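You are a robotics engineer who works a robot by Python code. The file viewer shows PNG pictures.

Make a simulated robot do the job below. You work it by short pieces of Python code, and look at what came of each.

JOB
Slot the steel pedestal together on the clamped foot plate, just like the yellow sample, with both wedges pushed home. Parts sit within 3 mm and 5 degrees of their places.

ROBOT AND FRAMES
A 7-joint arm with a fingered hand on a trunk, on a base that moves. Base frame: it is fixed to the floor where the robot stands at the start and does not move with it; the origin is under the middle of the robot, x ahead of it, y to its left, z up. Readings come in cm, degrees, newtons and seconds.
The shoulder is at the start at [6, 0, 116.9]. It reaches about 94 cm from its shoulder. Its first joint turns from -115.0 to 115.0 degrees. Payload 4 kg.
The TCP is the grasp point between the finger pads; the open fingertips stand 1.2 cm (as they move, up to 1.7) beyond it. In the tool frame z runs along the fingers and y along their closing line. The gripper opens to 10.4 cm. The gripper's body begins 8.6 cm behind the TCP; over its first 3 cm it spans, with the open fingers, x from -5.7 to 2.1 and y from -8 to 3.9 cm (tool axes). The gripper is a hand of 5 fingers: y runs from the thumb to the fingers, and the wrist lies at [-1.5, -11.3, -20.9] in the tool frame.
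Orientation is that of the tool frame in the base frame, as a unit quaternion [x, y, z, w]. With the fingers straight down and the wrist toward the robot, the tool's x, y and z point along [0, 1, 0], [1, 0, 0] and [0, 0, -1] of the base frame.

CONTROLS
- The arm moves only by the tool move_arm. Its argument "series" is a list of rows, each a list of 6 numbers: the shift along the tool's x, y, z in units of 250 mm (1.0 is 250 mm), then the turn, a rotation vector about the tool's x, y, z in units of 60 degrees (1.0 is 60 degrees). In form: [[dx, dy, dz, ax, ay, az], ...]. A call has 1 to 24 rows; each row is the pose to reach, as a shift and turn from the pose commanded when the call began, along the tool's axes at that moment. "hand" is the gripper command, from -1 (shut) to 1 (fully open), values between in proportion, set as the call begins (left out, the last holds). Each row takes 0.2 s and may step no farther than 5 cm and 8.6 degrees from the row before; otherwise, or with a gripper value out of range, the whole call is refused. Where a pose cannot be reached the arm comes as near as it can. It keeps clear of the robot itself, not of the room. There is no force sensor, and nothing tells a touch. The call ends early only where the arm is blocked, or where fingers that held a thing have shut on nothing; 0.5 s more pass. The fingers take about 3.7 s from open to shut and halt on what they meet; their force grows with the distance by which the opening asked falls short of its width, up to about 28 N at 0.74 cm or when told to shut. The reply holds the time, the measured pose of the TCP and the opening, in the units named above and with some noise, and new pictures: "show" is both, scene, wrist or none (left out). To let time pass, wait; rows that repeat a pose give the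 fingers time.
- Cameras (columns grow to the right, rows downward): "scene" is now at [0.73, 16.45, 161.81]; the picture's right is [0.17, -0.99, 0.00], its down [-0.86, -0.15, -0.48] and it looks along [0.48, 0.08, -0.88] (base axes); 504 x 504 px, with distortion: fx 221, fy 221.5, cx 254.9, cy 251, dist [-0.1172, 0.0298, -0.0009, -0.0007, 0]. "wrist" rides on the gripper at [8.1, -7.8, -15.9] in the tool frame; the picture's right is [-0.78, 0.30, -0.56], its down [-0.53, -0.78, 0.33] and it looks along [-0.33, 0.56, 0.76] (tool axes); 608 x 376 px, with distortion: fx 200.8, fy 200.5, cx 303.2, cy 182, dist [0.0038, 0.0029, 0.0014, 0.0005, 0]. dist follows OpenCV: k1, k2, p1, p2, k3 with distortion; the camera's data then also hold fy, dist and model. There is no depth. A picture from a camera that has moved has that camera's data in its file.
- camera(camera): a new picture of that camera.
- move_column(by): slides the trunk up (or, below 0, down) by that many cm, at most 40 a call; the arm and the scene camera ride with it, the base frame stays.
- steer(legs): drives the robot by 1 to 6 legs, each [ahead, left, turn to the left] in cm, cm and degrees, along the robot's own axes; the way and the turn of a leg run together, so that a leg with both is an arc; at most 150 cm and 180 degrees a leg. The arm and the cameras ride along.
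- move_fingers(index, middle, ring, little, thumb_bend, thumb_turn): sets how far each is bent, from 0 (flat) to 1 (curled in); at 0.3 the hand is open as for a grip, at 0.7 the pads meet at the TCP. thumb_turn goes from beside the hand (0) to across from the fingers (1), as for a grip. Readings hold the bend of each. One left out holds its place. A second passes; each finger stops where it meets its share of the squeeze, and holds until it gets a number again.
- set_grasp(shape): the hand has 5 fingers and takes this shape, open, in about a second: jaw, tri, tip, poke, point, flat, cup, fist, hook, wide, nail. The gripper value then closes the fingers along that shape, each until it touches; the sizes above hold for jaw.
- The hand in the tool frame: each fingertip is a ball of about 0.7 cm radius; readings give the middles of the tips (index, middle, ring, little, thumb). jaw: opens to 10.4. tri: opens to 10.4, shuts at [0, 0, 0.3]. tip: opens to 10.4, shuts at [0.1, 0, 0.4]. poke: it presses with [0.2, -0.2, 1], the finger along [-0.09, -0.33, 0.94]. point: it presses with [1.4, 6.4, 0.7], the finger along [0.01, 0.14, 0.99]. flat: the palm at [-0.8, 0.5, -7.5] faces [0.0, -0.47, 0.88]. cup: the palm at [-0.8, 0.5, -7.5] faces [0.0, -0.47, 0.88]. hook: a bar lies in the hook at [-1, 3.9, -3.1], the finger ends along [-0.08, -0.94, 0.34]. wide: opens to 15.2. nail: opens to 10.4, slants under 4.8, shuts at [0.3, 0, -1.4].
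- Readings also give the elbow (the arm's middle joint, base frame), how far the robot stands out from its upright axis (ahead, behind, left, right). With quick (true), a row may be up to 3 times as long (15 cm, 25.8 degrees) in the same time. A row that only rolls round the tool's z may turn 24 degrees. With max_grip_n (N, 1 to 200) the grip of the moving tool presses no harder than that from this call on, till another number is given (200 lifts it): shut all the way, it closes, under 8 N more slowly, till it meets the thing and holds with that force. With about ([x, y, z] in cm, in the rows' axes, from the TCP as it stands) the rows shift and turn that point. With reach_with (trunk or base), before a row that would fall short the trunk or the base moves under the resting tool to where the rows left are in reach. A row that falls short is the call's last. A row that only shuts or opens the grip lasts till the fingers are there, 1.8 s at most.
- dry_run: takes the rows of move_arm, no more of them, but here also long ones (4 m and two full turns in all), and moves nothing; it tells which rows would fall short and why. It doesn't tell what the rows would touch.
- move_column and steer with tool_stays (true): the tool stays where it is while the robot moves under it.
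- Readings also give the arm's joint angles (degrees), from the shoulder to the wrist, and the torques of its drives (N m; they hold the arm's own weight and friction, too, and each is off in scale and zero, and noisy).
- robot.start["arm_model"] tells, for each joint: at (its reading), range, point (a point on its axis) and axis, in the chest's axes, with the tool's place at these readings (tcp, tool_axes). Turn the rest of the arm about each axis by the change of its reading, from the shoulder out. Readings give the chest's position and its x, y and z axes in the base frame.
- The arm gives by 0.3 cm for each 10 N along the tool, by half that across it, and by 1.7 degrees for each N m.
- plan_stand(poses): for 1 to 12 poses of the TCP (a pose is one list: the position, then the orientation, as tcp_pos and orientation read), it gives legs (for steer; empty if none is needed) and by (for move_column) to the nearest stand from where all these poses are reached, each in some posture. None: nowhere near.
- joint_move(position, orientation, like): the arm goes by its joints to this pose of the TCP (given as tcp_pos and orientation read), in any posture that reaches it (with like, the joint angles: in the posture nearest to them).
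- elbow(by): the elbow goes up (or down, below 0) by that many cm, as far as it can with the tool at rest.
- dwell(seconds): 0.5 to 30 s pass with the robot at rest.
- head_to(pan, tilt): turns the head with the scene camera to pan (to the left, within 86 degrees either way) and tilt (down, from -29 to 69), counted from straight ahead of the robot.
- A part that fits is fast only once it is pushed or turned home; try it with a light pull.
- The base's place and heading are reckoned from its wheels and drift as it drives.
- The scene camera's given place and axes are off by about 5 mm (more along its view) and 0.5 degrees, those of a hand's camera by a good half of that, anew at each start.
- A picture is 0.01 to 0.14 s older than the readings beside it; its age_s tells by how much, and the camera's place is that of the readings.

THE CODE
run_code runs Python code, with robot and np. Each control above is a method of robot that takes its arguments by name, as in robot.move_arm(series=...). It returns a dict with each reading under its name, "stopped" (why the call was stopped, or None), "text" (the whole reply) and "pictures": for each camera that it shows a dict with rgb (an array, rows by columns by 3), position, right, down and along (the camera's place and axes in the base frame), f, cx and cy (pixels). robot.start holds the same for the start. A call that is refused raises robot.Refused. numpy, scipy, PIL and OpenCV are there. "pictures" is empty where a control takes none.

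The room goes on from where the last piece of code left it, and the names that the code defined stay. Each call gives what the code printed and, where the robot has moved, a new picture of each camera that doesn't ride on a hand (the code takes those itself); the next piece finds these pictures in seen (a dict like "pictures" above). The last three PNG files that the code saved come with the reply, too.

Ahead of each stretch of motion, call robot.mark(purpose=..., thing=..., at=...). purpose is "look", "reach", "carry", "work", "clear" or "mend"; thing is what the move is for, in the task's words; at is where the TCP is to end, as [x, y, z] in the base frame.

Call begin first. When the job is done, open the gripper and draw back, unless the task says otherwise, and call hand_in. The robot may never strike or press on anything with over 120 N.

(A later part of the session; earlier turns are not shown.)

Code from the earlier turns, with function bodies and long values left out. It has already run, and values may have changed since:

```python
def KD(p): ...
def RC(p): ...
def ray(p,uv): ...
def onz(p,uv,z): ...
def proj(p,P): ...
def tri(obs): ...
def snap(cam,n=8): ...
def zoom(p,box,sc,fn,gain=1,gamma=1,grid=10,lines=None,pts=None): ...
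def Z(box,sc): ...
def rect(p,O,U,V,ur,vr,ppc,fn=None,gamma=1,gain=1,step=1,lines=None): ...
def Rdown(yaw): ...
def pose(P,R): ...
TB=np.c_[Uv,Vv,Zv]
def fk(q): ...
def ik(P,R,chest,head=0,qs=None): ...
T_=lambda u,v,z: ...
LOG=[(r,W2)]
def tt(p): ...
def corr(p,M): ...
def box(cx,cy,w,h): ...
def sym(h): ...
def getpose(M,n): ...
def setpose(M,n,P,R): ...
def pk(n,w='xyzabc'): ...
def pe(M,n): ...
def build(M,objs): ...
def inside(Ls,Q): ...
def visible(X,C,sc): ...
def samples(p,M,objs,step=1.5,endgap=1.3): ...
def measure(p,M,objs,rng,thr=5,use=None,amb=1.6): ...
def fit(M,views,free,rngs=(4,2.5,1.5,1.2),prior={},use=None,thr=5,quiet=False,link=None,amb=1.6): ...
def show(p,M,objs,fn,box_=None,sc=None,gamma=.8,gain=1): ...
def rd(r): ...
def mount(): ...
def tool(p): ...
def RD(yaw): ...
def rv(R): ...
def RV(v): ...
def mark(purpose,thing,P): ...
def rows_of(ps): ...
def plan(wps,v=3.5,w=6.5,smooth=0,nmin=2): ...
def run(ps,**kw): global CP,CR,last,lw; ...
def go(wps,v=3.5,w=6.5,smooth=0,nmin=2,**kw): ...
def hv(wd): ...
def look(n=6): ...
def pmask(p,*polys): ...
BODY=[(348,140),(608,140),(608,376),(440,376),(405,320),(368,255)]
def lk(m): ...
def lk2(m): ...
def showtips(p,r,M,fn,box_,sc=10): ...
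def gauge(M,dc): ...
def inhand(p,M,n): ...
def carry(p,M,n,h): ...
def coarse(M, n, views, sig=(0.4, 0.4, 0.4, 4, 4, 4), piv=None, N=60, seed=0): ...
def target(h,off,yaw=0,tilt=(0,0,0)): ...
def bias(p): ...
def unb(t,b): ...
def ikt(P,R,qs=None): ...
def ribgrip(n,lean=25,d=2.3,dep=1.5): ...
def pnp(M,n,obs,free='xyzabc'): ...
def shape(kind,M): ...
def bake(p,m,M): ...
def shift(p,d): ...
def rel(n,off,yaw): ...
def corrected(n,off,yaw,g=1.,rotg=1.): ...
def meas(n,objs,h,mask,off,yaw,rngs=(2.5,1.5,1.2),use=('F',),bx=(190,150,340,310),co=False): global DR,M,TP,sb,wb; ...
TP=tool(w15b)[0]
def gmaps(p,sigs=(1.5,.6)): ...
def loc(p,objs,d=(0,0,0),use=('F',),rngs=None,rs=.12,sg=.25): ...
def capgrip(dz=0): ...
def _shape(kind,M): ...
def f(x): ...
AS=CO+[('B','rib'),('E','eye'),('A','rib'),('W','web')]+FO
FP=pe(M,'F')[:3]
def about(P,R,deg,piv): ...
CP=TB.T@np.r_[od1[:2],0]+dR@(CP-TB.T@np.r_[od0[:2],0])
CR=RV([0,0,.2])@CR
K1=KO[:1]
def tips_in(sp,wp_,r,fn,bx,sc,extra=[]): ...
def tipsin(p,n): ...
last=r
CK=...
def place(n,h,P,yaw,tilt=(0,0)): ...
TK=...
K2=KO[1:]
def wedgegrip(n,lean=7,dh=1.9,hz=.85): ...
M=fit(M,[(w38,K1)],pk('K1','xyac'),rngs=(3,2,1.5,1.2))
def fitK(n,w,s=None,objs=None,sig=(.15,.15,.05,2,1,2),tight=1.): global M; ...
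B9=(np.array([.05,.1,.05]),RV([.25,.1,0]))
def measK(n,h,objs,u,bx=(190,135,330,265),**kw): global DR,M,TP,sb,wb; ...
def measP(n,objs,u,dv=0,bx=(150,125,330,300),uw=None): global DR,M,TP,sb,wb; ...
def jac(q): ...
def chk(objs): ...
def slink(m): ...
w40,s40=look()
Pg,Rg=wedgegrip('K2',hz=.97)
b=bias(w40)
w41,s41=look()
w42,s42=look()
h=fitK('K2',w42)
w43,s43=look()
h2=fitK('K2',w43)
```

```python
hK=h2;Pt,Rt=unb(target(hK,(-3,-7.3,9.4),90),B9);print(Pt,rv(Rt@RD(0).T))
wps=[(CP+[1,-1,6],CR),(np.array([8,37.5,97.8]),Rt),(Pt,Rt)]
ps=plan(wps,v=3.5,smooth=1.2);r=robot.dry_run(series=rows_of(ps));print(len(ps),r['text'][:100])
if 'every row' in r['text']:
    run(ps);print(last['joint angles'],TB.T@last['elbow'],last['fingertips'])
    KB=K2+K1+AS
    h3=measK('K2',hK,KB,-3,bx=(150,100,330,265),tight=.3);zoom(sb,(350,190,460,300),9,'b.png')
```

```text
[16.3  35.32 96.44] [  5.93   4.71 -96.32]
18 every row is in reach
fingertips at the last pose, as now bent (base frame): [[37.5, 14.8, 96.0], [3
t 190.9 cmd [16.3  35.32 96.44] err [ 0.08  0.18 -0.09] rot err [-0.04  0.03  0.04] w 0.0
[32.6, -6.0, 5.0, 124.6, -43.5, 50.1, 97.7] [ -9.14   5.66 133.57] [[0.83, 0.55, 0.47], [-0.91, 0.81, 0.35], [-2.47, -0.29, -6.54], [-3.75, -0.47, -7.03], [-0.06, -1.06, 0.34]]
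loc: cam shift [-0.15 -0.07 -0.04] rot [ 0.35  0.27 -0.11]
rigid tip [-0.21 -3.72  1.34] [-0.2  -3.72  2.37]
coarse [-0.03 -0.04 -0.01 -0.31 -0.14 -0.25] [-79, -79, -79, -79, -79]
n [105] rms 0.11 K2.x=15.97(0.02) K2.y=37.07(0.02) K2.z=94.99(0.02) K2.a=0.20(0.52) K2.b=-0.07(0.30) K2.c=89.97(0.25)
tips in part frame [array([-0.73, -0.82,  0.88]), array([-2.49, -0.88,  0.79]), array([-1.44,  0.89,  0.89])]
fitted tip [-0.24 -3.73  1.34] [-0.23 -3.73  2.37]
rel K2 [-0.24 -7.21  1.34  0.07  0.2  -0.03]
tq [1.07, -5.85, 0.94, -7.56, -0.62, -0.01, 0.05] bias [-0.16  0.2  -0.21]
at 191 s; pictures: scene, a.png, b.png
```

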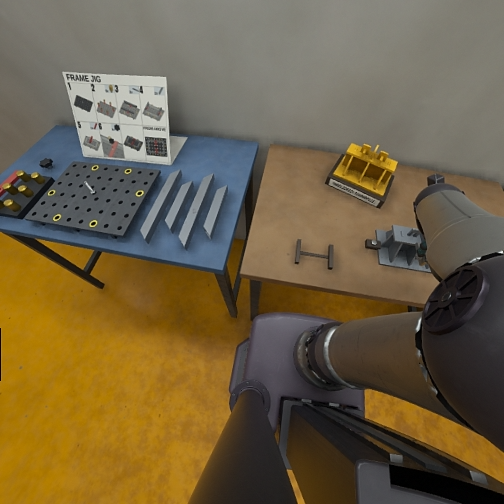

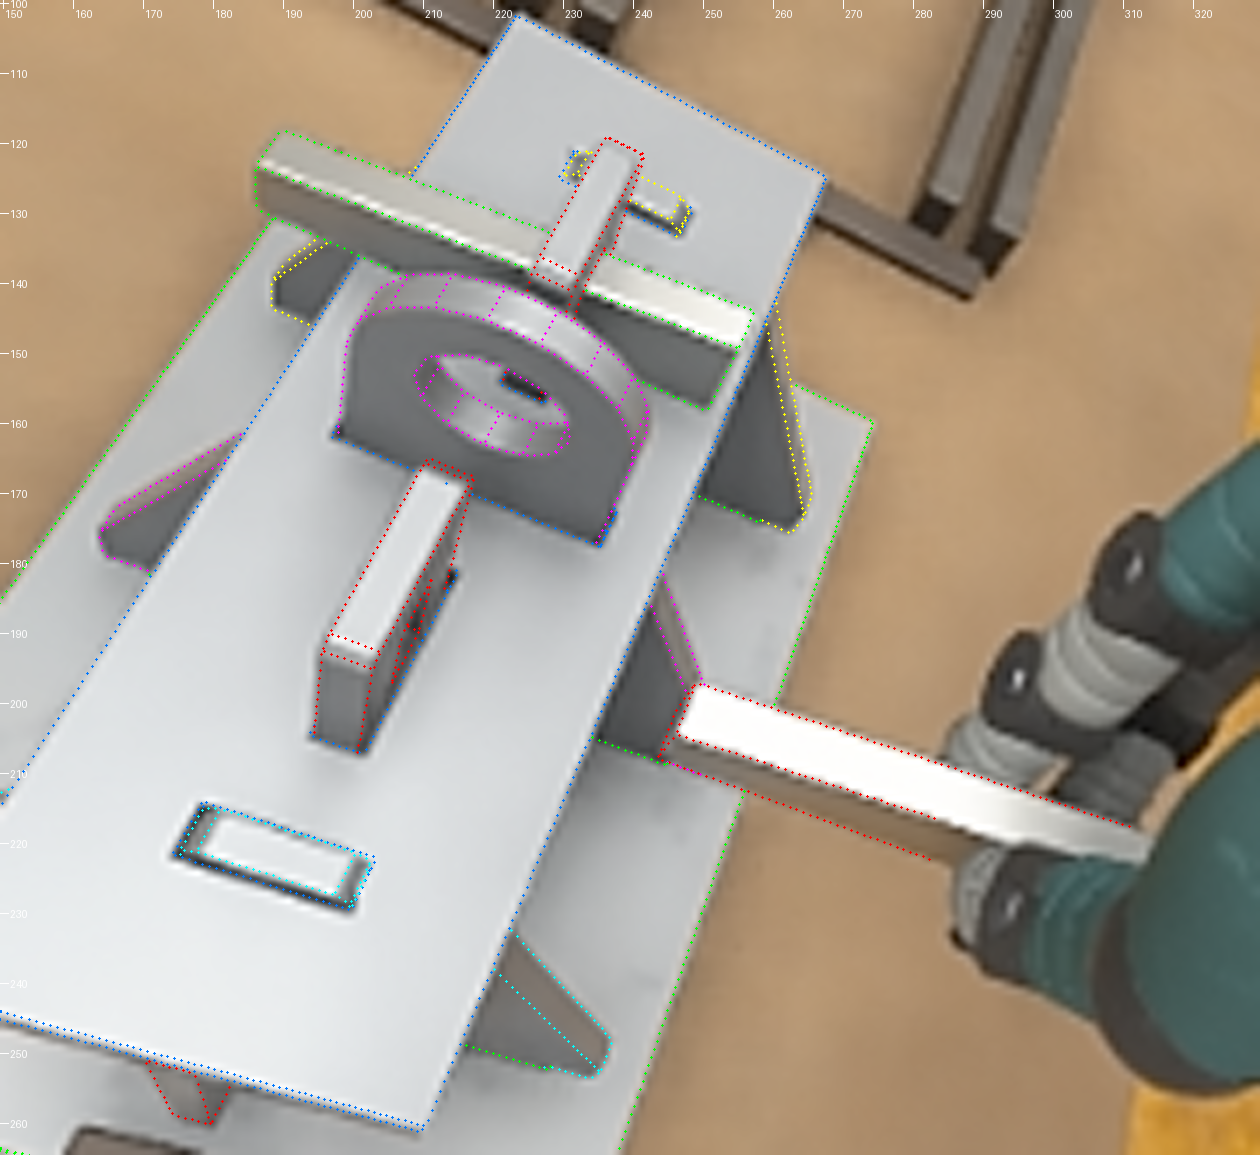

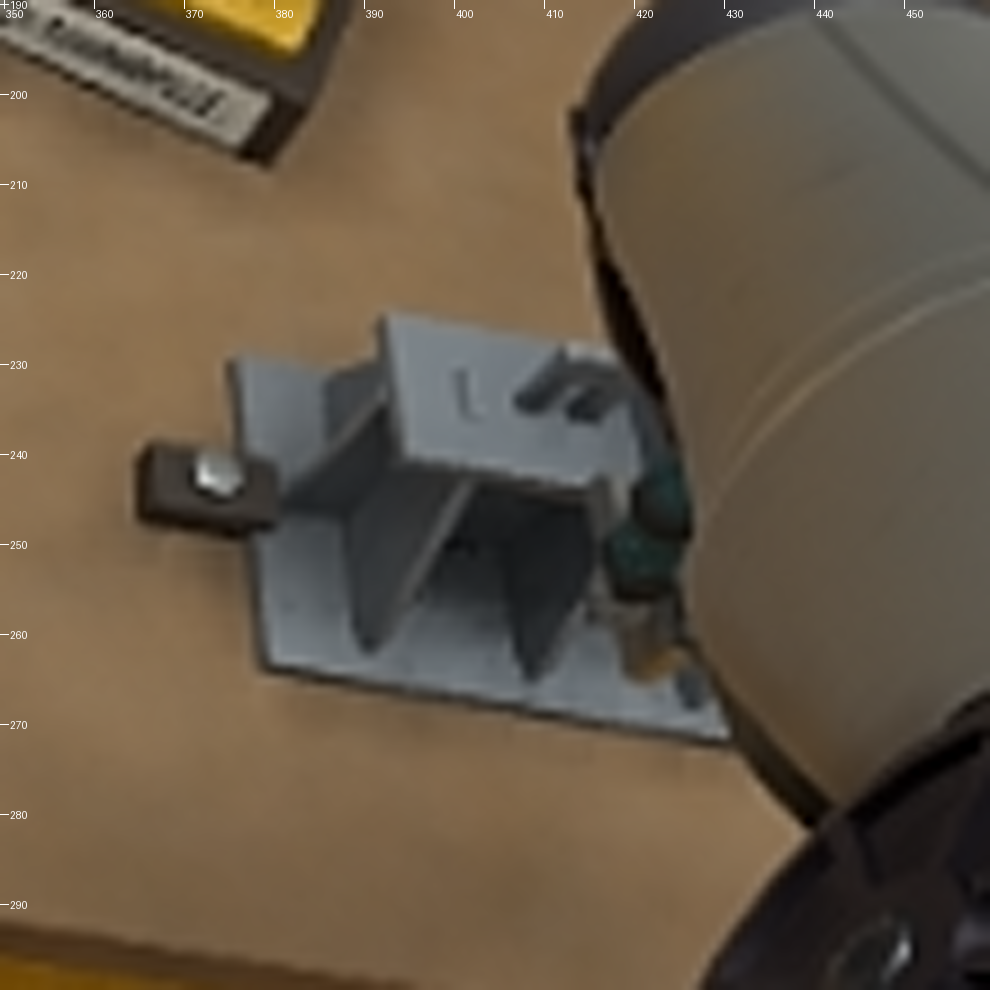

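```python
go([corrected('K2',(-2.98,-4.2,8.0),90)],v=1.2)
h3=measK('K2',h3,KB,-3,bx=(170,120,330,265),tight=.3)
```

```text
t 193.0 cmd [16.55 38.33 95.3 ] err [-0.06  0.24 -0.23] rot err [ 0.12  0.37 -0.07] w 0.0
loc: cam shift [-0.24 -0.07  0.07] rot [0.02 0.16 0.01]
rigid tip [-0.18 -0.75  0.22] [-0.17 -0.75  1.25]
coarse [-0.01 -0.03 -0.   -0.3  -0.15 -0.27] [-79, -79, -79, -79, -79]
n [106] rms 0.11 K2.x=16.02(0.02) K2.y=40.04(0.02) K2.z=93.88(0.02) K2.a=0.37(0.52) K2.b=0.16(0.30) K2.c=90.10(0.25)
tips in part frame [array([-0.72, -0.82,  0.88]), array([-2.48, -0.82,  0.8 ]), array([-1.43,  0.89,  0.89])]
fitted tip [-0.19 -0.77  0.23] [-0.18 -0.76  1.26]
rel K2 [-0.18 -4.25  0.23 -0.16  0.37  0.1 ]
tq [1.88, -8.08, 0.39, -7.33, -0.48, 0.09, -0.02] bias [-0.35  0.18 -0.17]
at 193 s; pictures: scene, a.png
```

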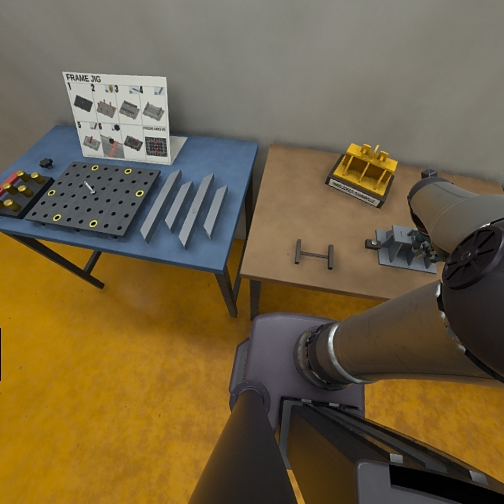

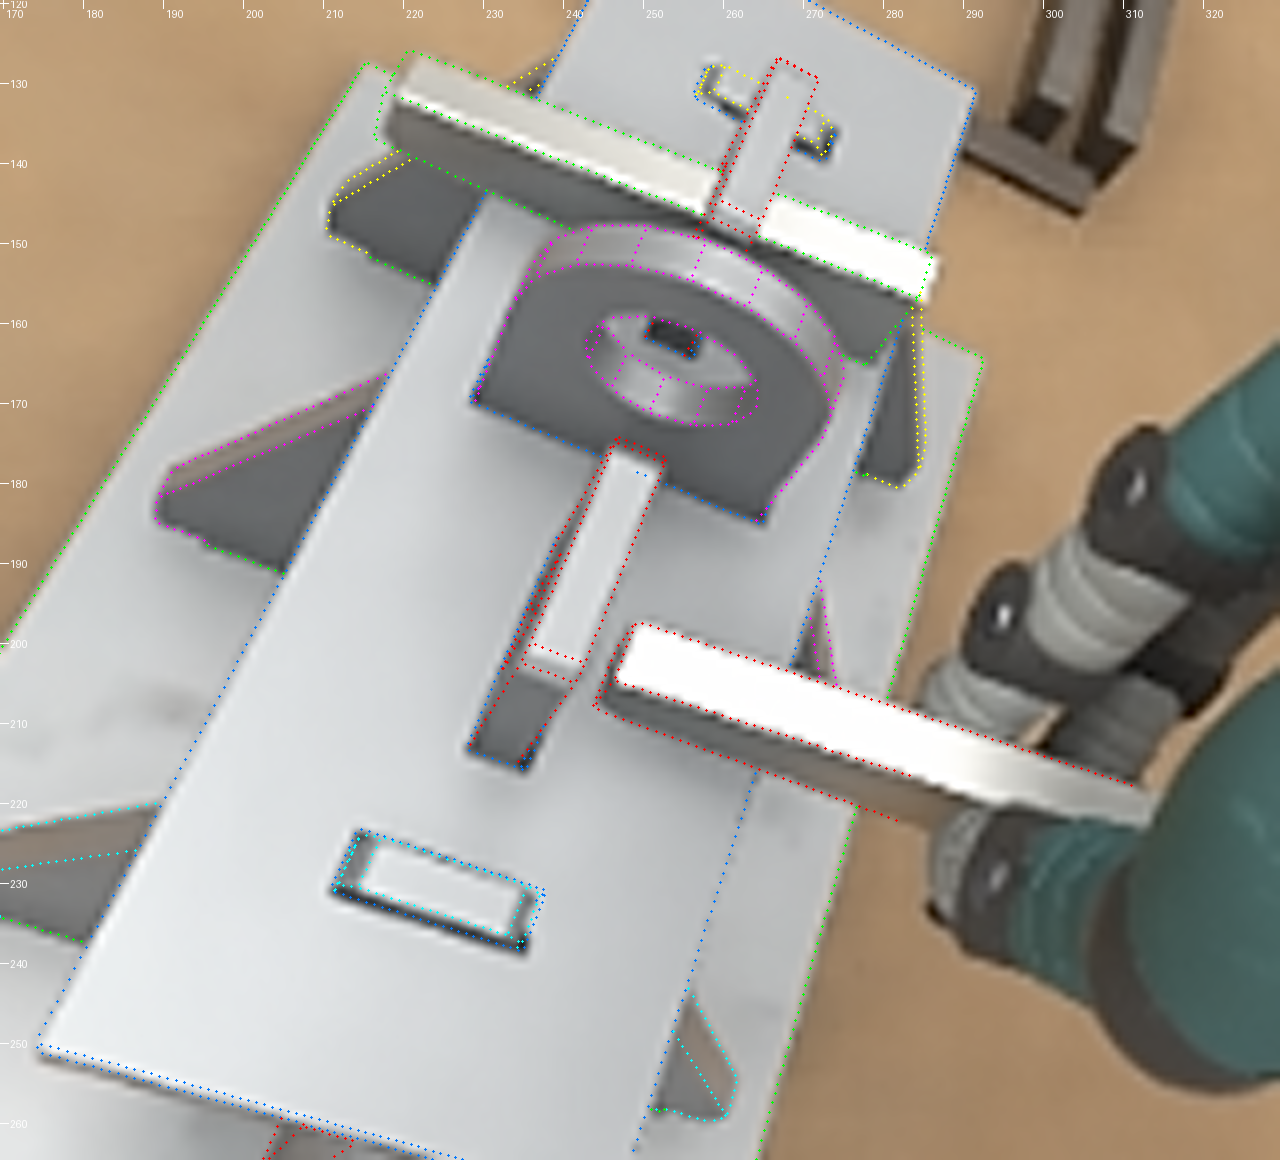

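```python
def depth(n,p,objs):
    m=coarse(M,n,[(p,objs)],sig=(.02,.25,.01,.2,.2,.5));m=fit(m,[(p,objs)],[n+'.x',n+'.y',n+'.c'],rngs=(1.5,1.2),amb=0,use=[n],quiet=True);print(n,'u,v',pe(m,n)[:2]-FP[:2],'yaw',round(m[n+'.c'],2));return m
M=depth('K1',wb,KB)
go([(CP+[.2,.2,-.17],CR)],v=.3)
h3=measK('K2',h3,KB,-3,bx=(170,120,330,265),tight=.3);M=depth('K1',wb,KB)
```

```text
coarse [-0.01 -0.09 -0.   -0.03 -0.02  0.13] [-73, -73, -73, -73, -73]
K1 u,v [3.   0.79] yaw 90.52
t 193.9 cmd [16.75 38.53 95.13] err [-0.09  0.05 -0.1 ] rot err [-0.02  0.33 -0.06] w 0.0
loc: cam shift [-0.2   0.09  0.04] rot [ 0.11  0.23 -0.03]
rigid tip [-0.   -0.58  0.12] [ 0.01 -0.57  1.15]
coarse [-0.    0.02  0.   -0.18  0.04  1.04] [-80, -80, -80, -80, -80]
n [102] rms 0.12 K2.x=16.17(0.02) K2.y=40.23(0.03) K2.z=93.78(0.02) K2.a=0.95(0.52) K2.b=0.20(0.30) K2.c=91.26(0.25)
tips in part frame [array([-0.68, -0.94,  0.87]), array([-2.43, -0.88,  0.71]), array([-1.46,  0.85,  0.89])]
fitted tip [-0.11 -0.58  0.12] [-0.09 -0.57  1.15]
rel K2 [-0.03 -4.06  0.13 -0.21  0.95  1.25]
tq [1.45, -8.0, 0.83, -6.77, -0.58, 0.04, 0.04] bias [-0.37  0.17 -0.11]
coarse [-0.   -0.01 -0.    0.01 -0.01 -0.02] [-74, -74, -74, -74, -74]
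K1 u,v [3.   0.79] yaw 90.57
at 194 s; pictures: scene, a.png
```

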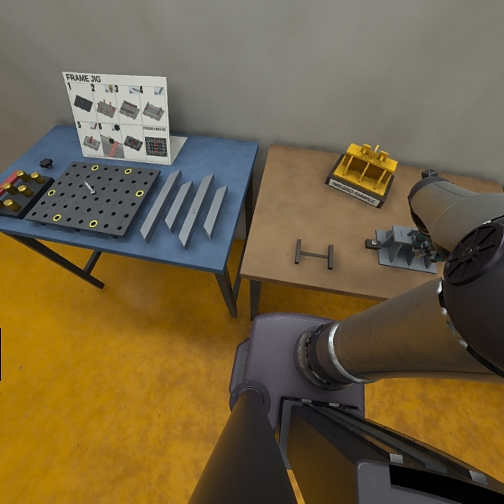

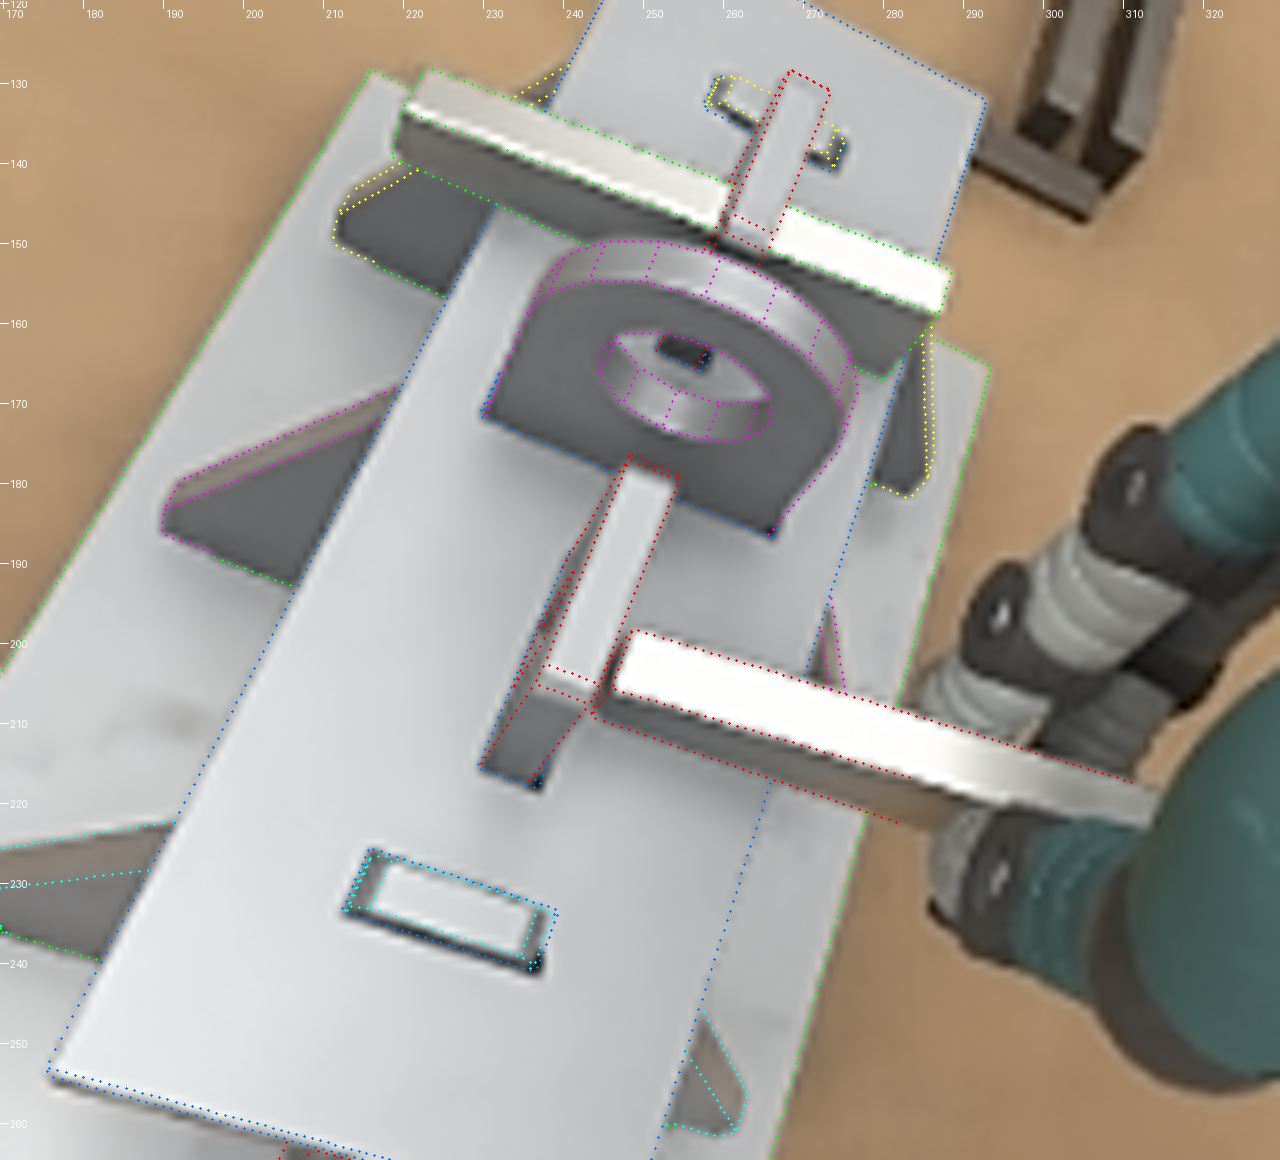

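```python
dR=RV([0,0,-.7]);P1=CP+[.03,.1,.06]
run([(P1,dR@CR),(P1+[0,.2,0],dR@CR),(P1+[0,.45,0],dR@CR),(P1+[0,.6,0],dR@CR)])
h3=measK('K2',h3,KB,-3,bx=(170,120,330,265),tight=.3);chk(KB)
```

```text
t 195.2 cmd [16.78 39.23 95.19] err [-0.16  0.07  0.1 ] rot err [-0.16  0.32  0.09] w 0.0
loc: cam shift [-0.13  0.04 -0.2 ] rot [0.16 0.22 0.02]
rigid tip [-0.02  0.11  0.13] [-0.01  0.12  1.16]
coarse [-0.   -0.03 -0.    0.06 -0.14  0.48] [-62, -62, -62, -62, -62]
n [82] rms 0.10 K2.x=16.22(0.02) K2.y=40.91(0.14) K2.z=93.80(0.02) K2.a=0.72(0.58) K2.b=0.30(0.30) K2.c=91.30(0.28)
tips in part frame [array([-0.52, -0.8 ,  0.85]), array([-2.43, -0.87,  0.7 ]), array([-1.41,  0.96,  0.88])]
fitted tip [-0.06  0.11  0.13] [-0.05  0.11  1.16]
rel K2 [ 0.02 -3.37  0.15 -0.31  0.71  1.3 ]
tq [1.19, -8.0, 0.81, -7.55, -0.45, 0.19, 0.06] bias [-0.35  0.16 -0.15]
loc: cam shift [0.05 0.03 0.02] rot [-0.06  0.05  0.01]
W [-0.04  0.03]; C [-0. -0.]; E [0.05 0.05]; A [0.02 0.04]; B [0.05 0.07];
at 195 s; pictures: scene, a.png
```

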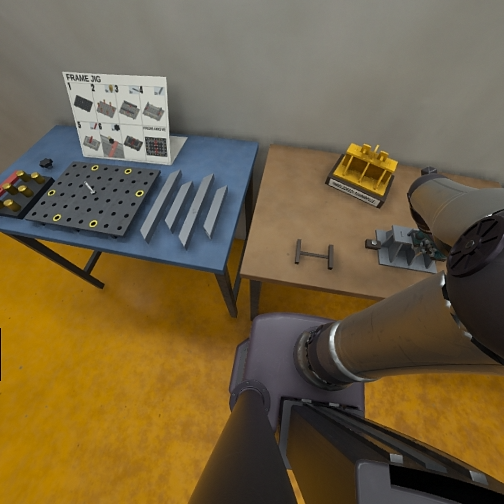

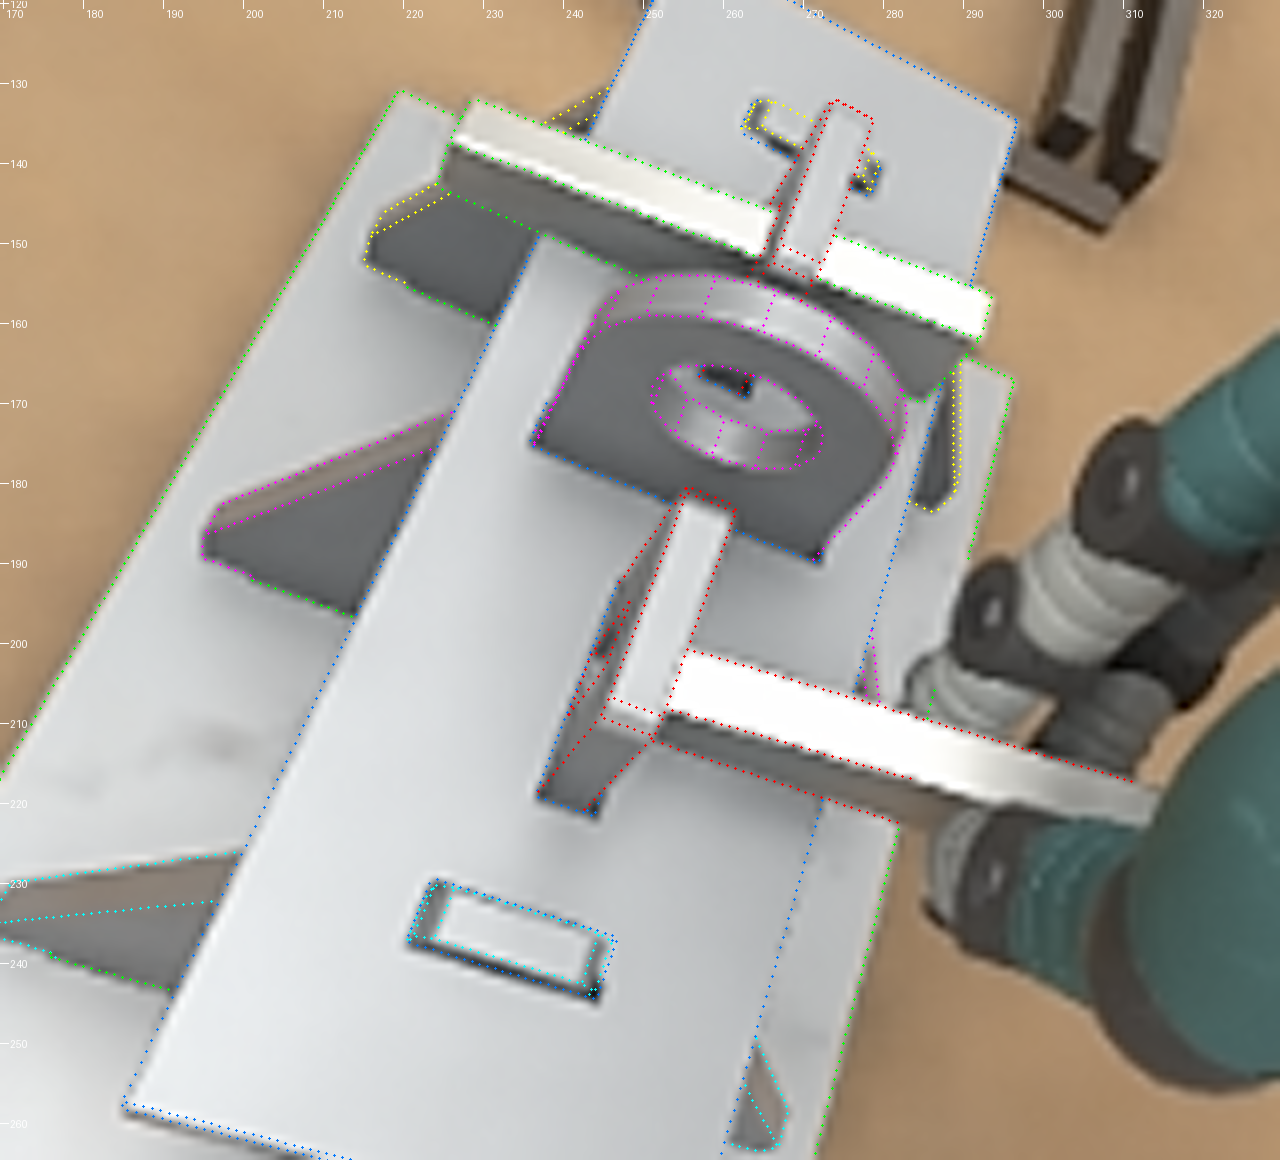

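```python
go([(CP+[-.02,1.15,-.05],CR)],v=.5)
h3=measK('K2',h3,KB,-3,bx=(170,120,330,265),tight=.3);chk(KB);print(last['fingertips'])
```

```text
t 196.7 cmd [16.76 40.38 95.14] err [ 0.    0.14 -0.06] rot err [-0.02  0.2   0.19] w 0.0
loc: cam shift [-0.08  0.05 -0.01] rot [0.17 0.38 0.05]
rigid tip [0.08 1.35 0.11] [0.09 1.35 1.14]
coarse [-0.03  0.07  0.   -0.01 -0.13  0.96] [-61, -61, -61, -61, -61]
n [86] rms 0.13 K2.x=16.33(0.02) K2.y=42.23(0.02) K2.z=93.77(0.02) K2.a=0.52(0.58) K2.b=0.14(0.30) K2.c=92.57(0.25)
tips in part frame [array([-0.61, -0.83,  0.85]), array([-2.5 , -0.87,  0.81]), array([-1.41,  0.87,  0.94])]
fitted tip [-0.03  1.42  0.11] [-0.02  1.42  1.14]
rel K2 [ 0.12 -2.06  0.12 -0.15  0.52  2.57]
tq [1.63, -9.1, 0.51, -7.34, -0.77, -0.01, 0.15] bias [-0.18  0.25 -0.13]
loc: cam shift [0.07 0.04 0.04] rot [-0.08  0.12  0.  ]
W [-0.02  0.02]; C [ 0.02 -0.03]; E [0.06 0.03]; A [0.03 0.04]; B [0.07 0.05]; [[1.04, 0.48, 0.53], [-0.81, 0.83, 0.35], [-2.47, -0.29, -6.54], [-3.75, -0.47, -7.03], [-0.01, -1.06, 0.3]]
at 197 s; pictures: scene, a.png
```

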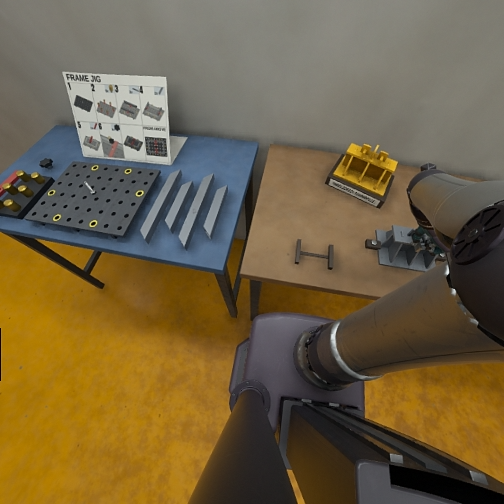

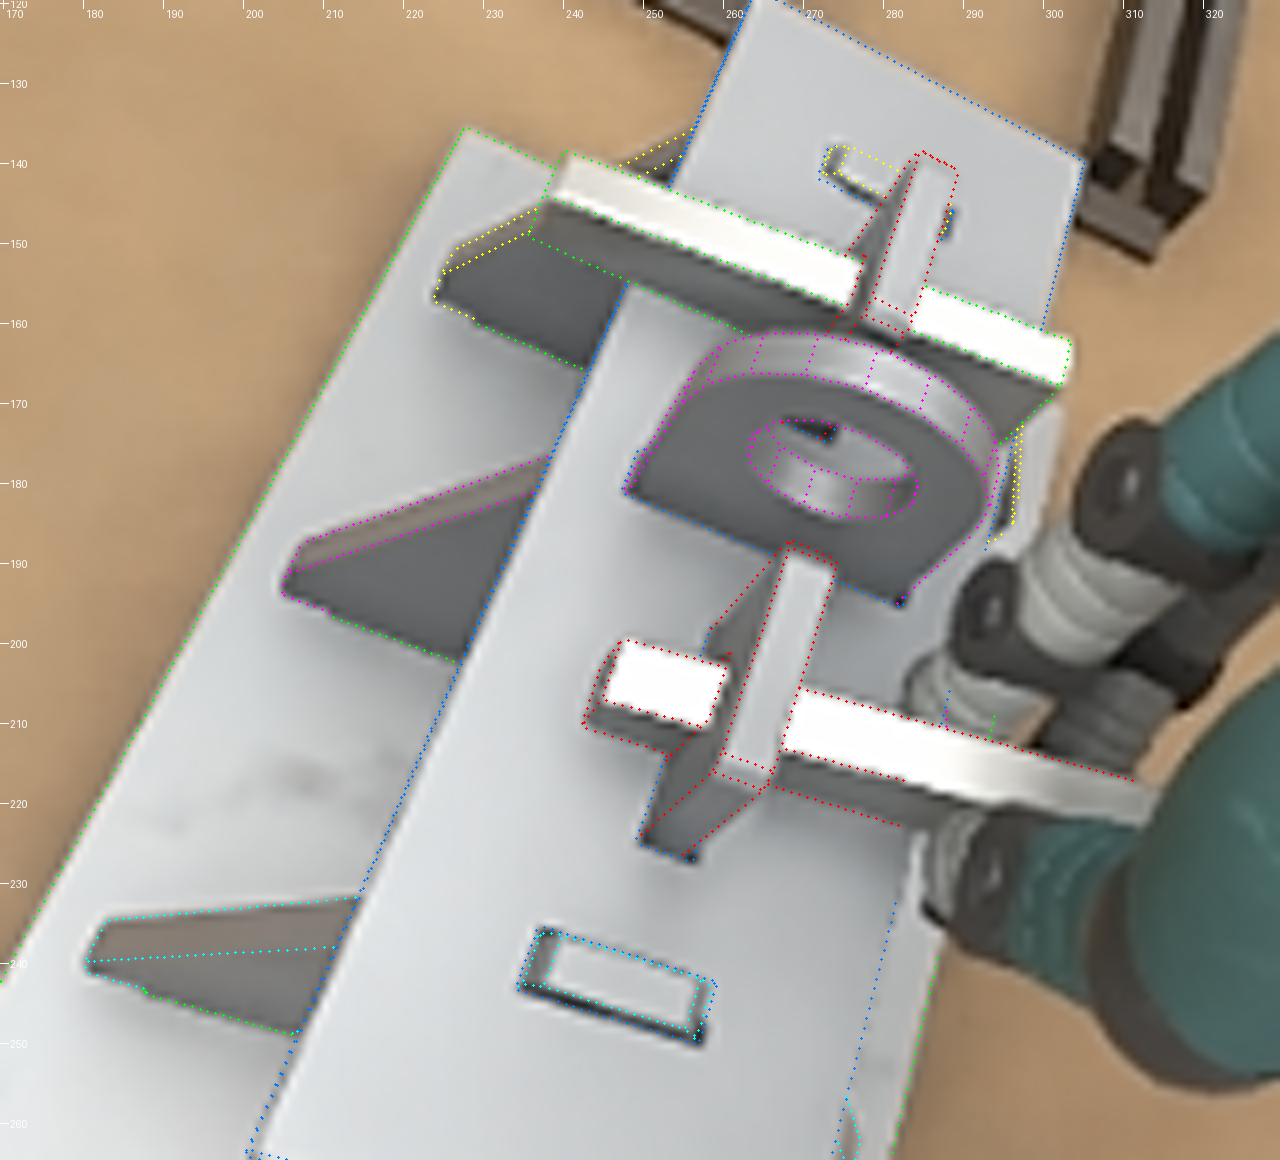

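```python
M['K2.z']=FP[2]+7.8;M['K2.a']=M['K2.b']=0.;M['K2.x']+=.03
Pk,Rk=getpose(M,'K2');head=Pk+Rk@[-3.5,0,1.02];b=TP-CP;print(head-FP,b)
it=np.array([.88,1.55,.42]);Pb=head+[0,-.7-.45,0]-CR@it-b
mark('clear','left wedge',Pb)
run([(CP,CR)],hand=hv(1.8));print(last['fingertips'])
it=np.array(last['fingertips'][0]);Pb=head+[0,-.7-.45,0]-CR@it-b;print(Pb)
if last['gripper_width']>1.4:
    go([(np.array([CP[0]+.1,Pb[1],CP[2]+.1]),CR),(Pb,CR)],v=1.5,smooth=.25)
    measP('K2',KB,-3)
```

```text
[-2.69 -5.55  8.82] [-0.18  0.25 -0.13]
t 198.1 cmd [16.76 40.38 95.14] err [ 0.    0.11 -0.09] rot err [0.02 0.2  0.11] w 1.83
[[0.81, 1.61, 0.4], [-0.92, 1.59, 0.39], [-2.48, -0.63, -5.7], [-3.62, -0.85, -6.36], [0.0, -1.71, 0.35]]
[14.99 36.69 95.09]
t 199.8 cmd [14.99 36.69 95.09] err [ 0.11  0.21 -0.09] rot err [0.03 0.23 0.19] w 1.83
loc: cam shift [-0.13  0.05 -0.02] rot [-0.02  0.41 -0.05]
coarse [ 0.    0.    0.   -0.   -0.    0.03] [-105, -105, -105, -105, -105]
n [145] rms 0.11 K2.x=16.37(0.02) K2.y=42.25(0.02) K2.z=93.65(0.03) K2.a=-0.13(0.42) K2.b=-0.04(0.48) K2.c=92.67(0.28)
tips in part frame [array([-4.66,  0.04,  0.98]), array([-6.36,  0.34,  0.8 ]), array([-4.9 ,  3.44,  0.95])]
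rel K2 [ 0.16 -2.04 -0.    0.05 -0.13  2.67]
DR [-0.13  0.05 -0.02] rot [-0.02  0.41 -0.05] bias [-0.15  0.25 -0.16] raw [ 0.11  0.21 -0.09] tq [1.1, -6.23, 0.91, -7.46, -0.41, 0.2, 0.03] [0.63, 0.63, 0.95, 0.96, 0.62, 1.0]
at 200 s; pictures: scene, a.png
```

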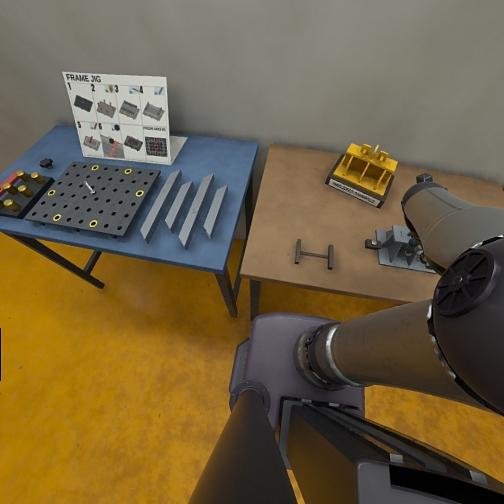

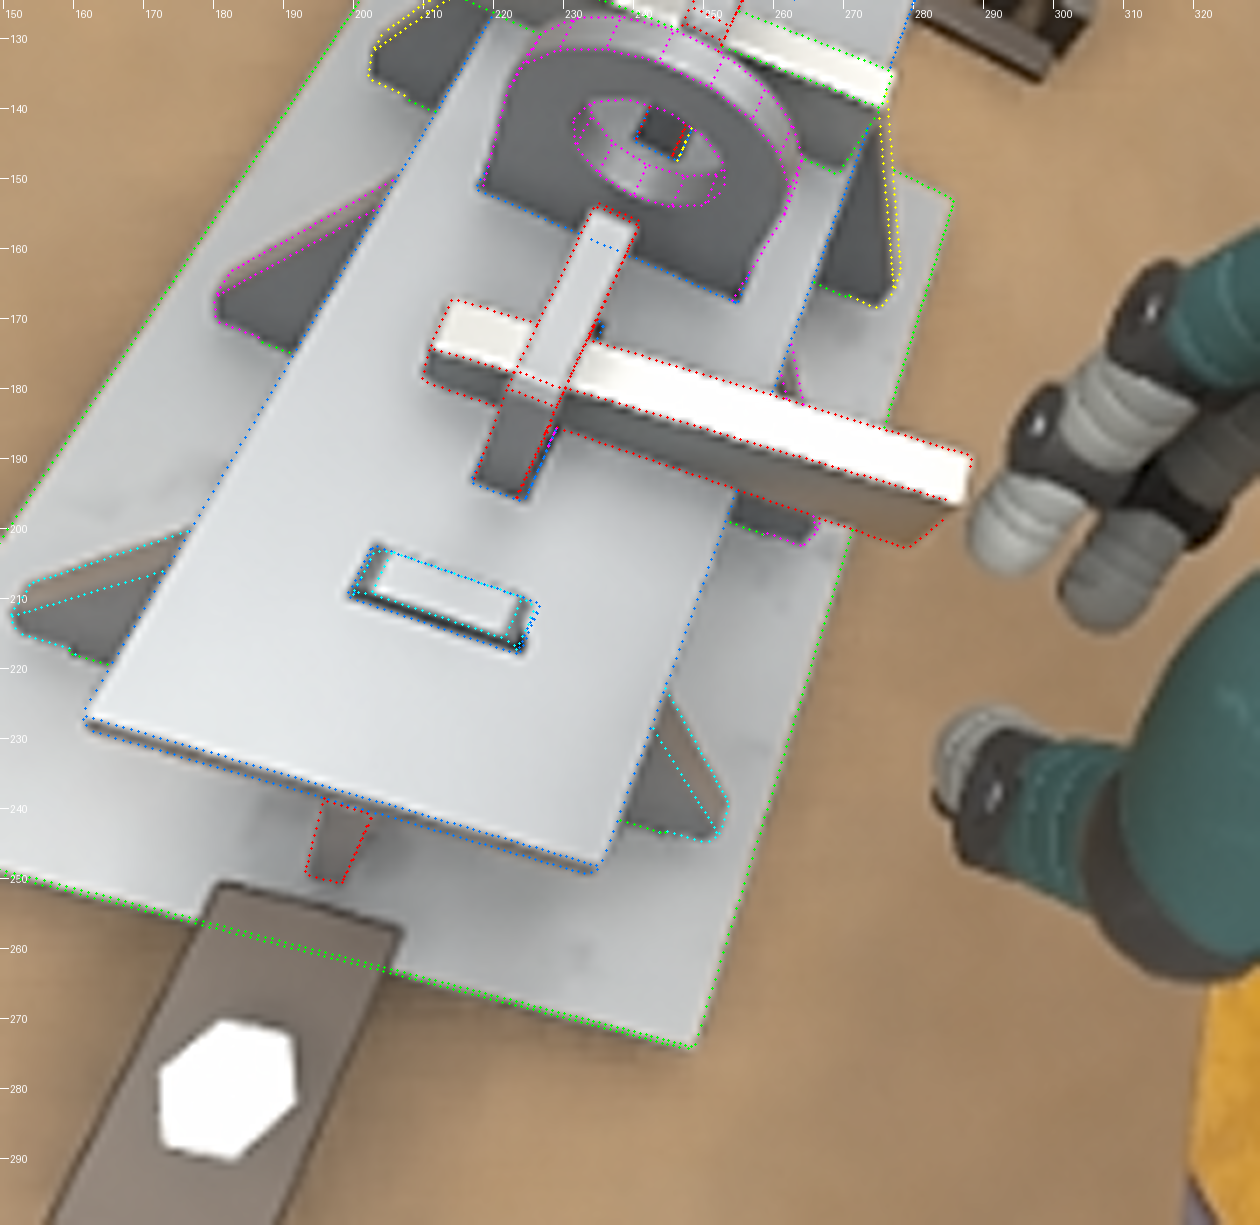

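```python
Pp=CP+[-.3,3.05,.03];mark('work','left wedge',Pp)
go([(Pp,CR)],v=.65)
M['K2.x']-=.13;M['K2.c']=91.3
measP('K2',KB,-3,dv=2.45,bx=(170,110,330,265));chk(KB);M=depth('K1',wb,KB)
```

```text
t 201.4 cmd [14.69 39.74 95.12] err [ 0.06  0.27 -0.1 ] rot err [-0.09  0.21  0.23] w 1.83
loc: cam shift [-0.16 -0.16 -0.02] rot [ 0.23  0.38 -0.11]
coarse [ 0.02  0.06  0.    0.09  0.02 -1.17] [-91, -91, -91, -91, -91]
n [127] rms 0.11 K2.x=16.26(0.02) K2.y=44.77(0.02) K2.z=93.65(0.03) K2.a=-0.28(0.44) K2.b=-0.13(0.49) K2.c=89.59(0.29)
tips in part frame [array([-4.21,  0.06,  0.98]), array([-5.92,  0.28,  0.79]), array([-4.64,  3.46,  0.95])]
rel K2 [ 0.05  0.48  0.    0.13 -0.29 -0.41]
DR [-0.16 -0.16 -0.02] rot [ 0.23  0.38 -0.11] bias [-0.23  0.16 -0.2 ] raw [ 0.06  0.27 -0.1 ] tq [1.3, -7.41, 0.74, -7.27, -0.41, 0.18, -0.03] [0.63, 0.63, 0.95, 0.96, 0.62, 1.0]
loc: cam shift [-0.01  0.02  0.07] rot [-0.04  0.02 -0.01]
W [-0.04  0.  ]; C [ 0.   -0.02]; E [0.05 0.04]; A [0.04 0.03]; B [0.06 0.06]; coarse [ 0.01 -0.11  0.   -0.    0.01 -0.01] [-69, -69, -69, -69, -69]
K1 u,v [3.01 0.69] yaw 90.51
at 201 s; pictures: scene, a.png
```

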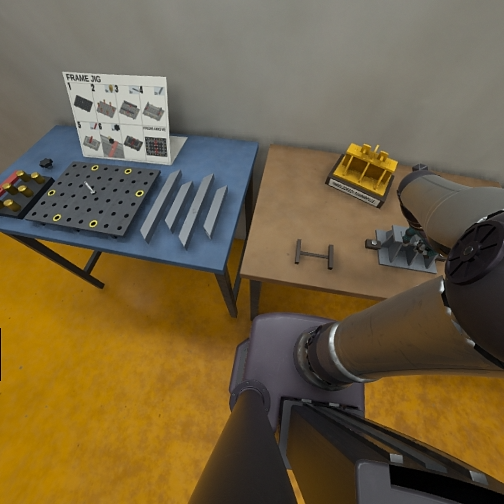

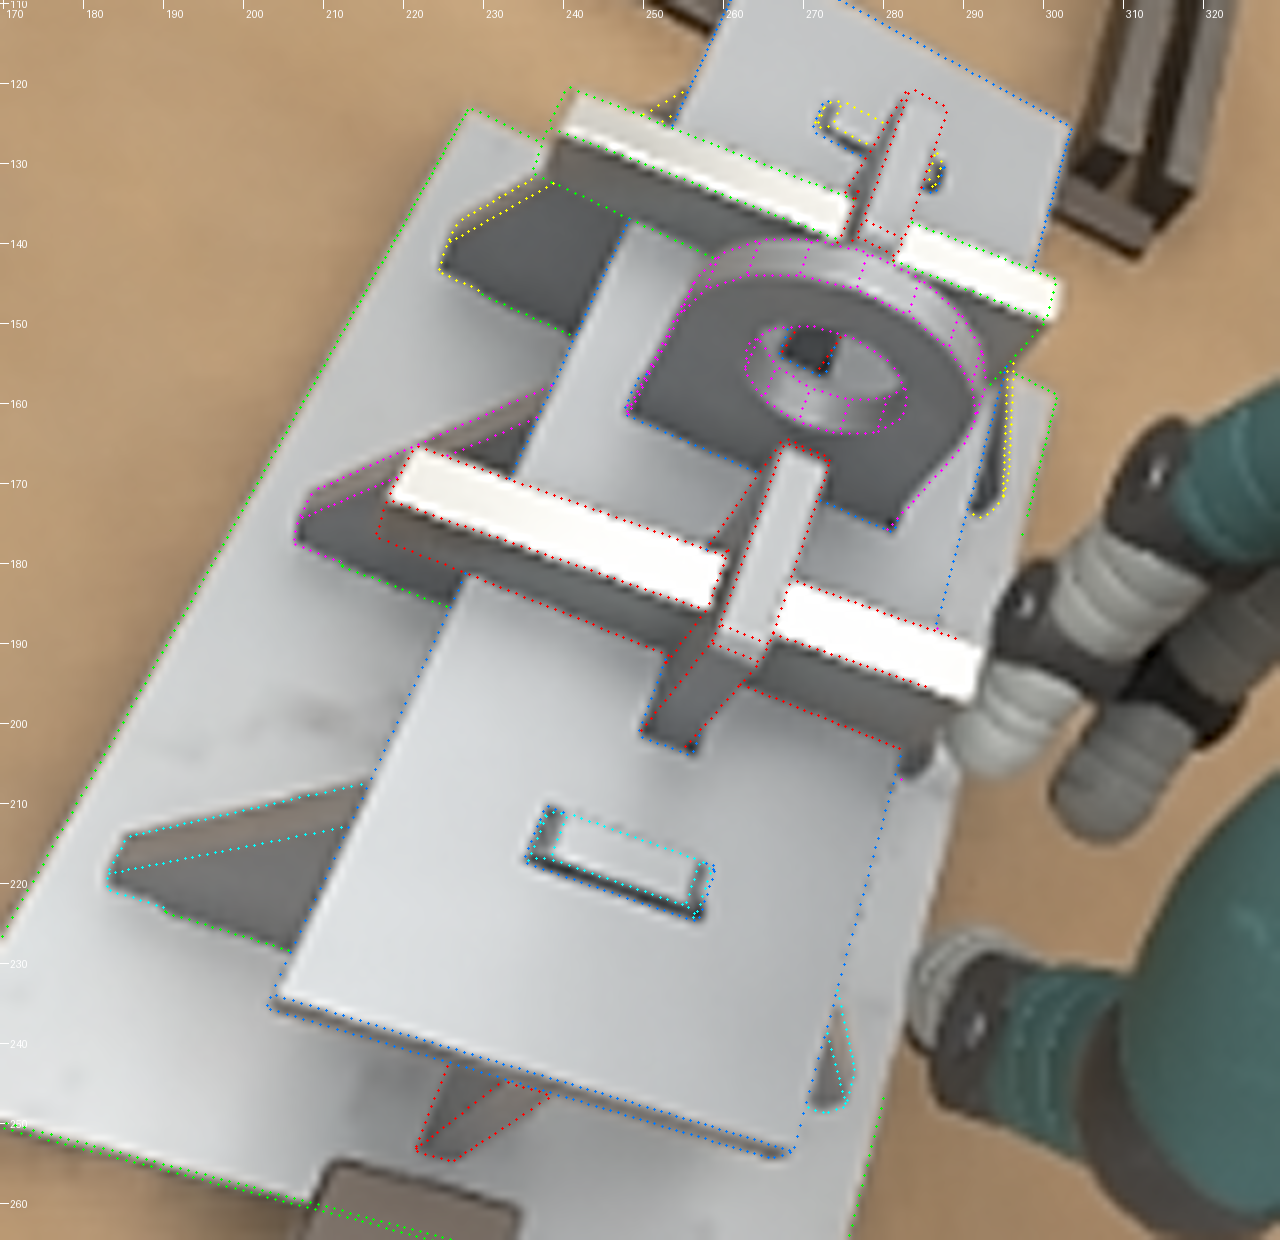

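```python
Pp=CP+[0,.42,0];mark('work','left wedge',Pp)
go([(Pp,CR)],v=.25)
measP('K2',KB,-3,dv=.15,bx=(170,110,330,265));chk(KB);M=depth('K1',wb,KB)
```

```text
t 202.3 cmd [14.69 40.16 95.12] err [-0.07  0.12 -0.13] rot err [0.   0.28 0.07] w 1.88
loc: cam shift [-0.04 -0.29  0.09] rot [ 0.62  0.5  -0.04]
coarse [ 0.   -0.01  0.    0.01  0.01 -0.19] [-89, -89, -89, -89, -89]
n [122] rms 0.10 K2.x=16.27(0.02) K2.y=44.92(0.02) K2.z=93.65(0.03) K2.a=-0.28(0.46) K2.b=-0.16(0.49) K2.c=89.16(0.30)
tips in part frame [array([-4.12,  0.02,  0.95]), array([-5.8 ,  0.28,  0.8 ]), array([-4.54,  3.46,  0.98])]
rel K2 [ 0.06  0.63  0.01  0.15 -0.28 -0.84]
DR [-0.04 -0.29  0.09] rot [ 0.62  0.5  -0.04] bias [-0.26  0.01 -0.18] raw [-0.07  0.12 -0.13] tq [0.75, -7.84, 1.19, -8.11, -0.56, -0.2, 0.08] [0.63, 0.63, 0.95, 0.96, 0.62, 1.0]
loc: cam shift [-0.    0.05  0.04] rot [-0.13  0.01  0.07]
W [-0.04  0.05]; C [0.01 0.01]; E [ 0.07 -0.03]; A [ 0.05 -0.03]; B [0.05 0.04]; coarse [ 0.01 -0.01  0.   -0.01  0.02  0.01] [-70, -70, -70, -70, -70]
K1 u,v [3.03 0.7 ] yaw 90.18
at 202 s; pictures: scene, a.png
```

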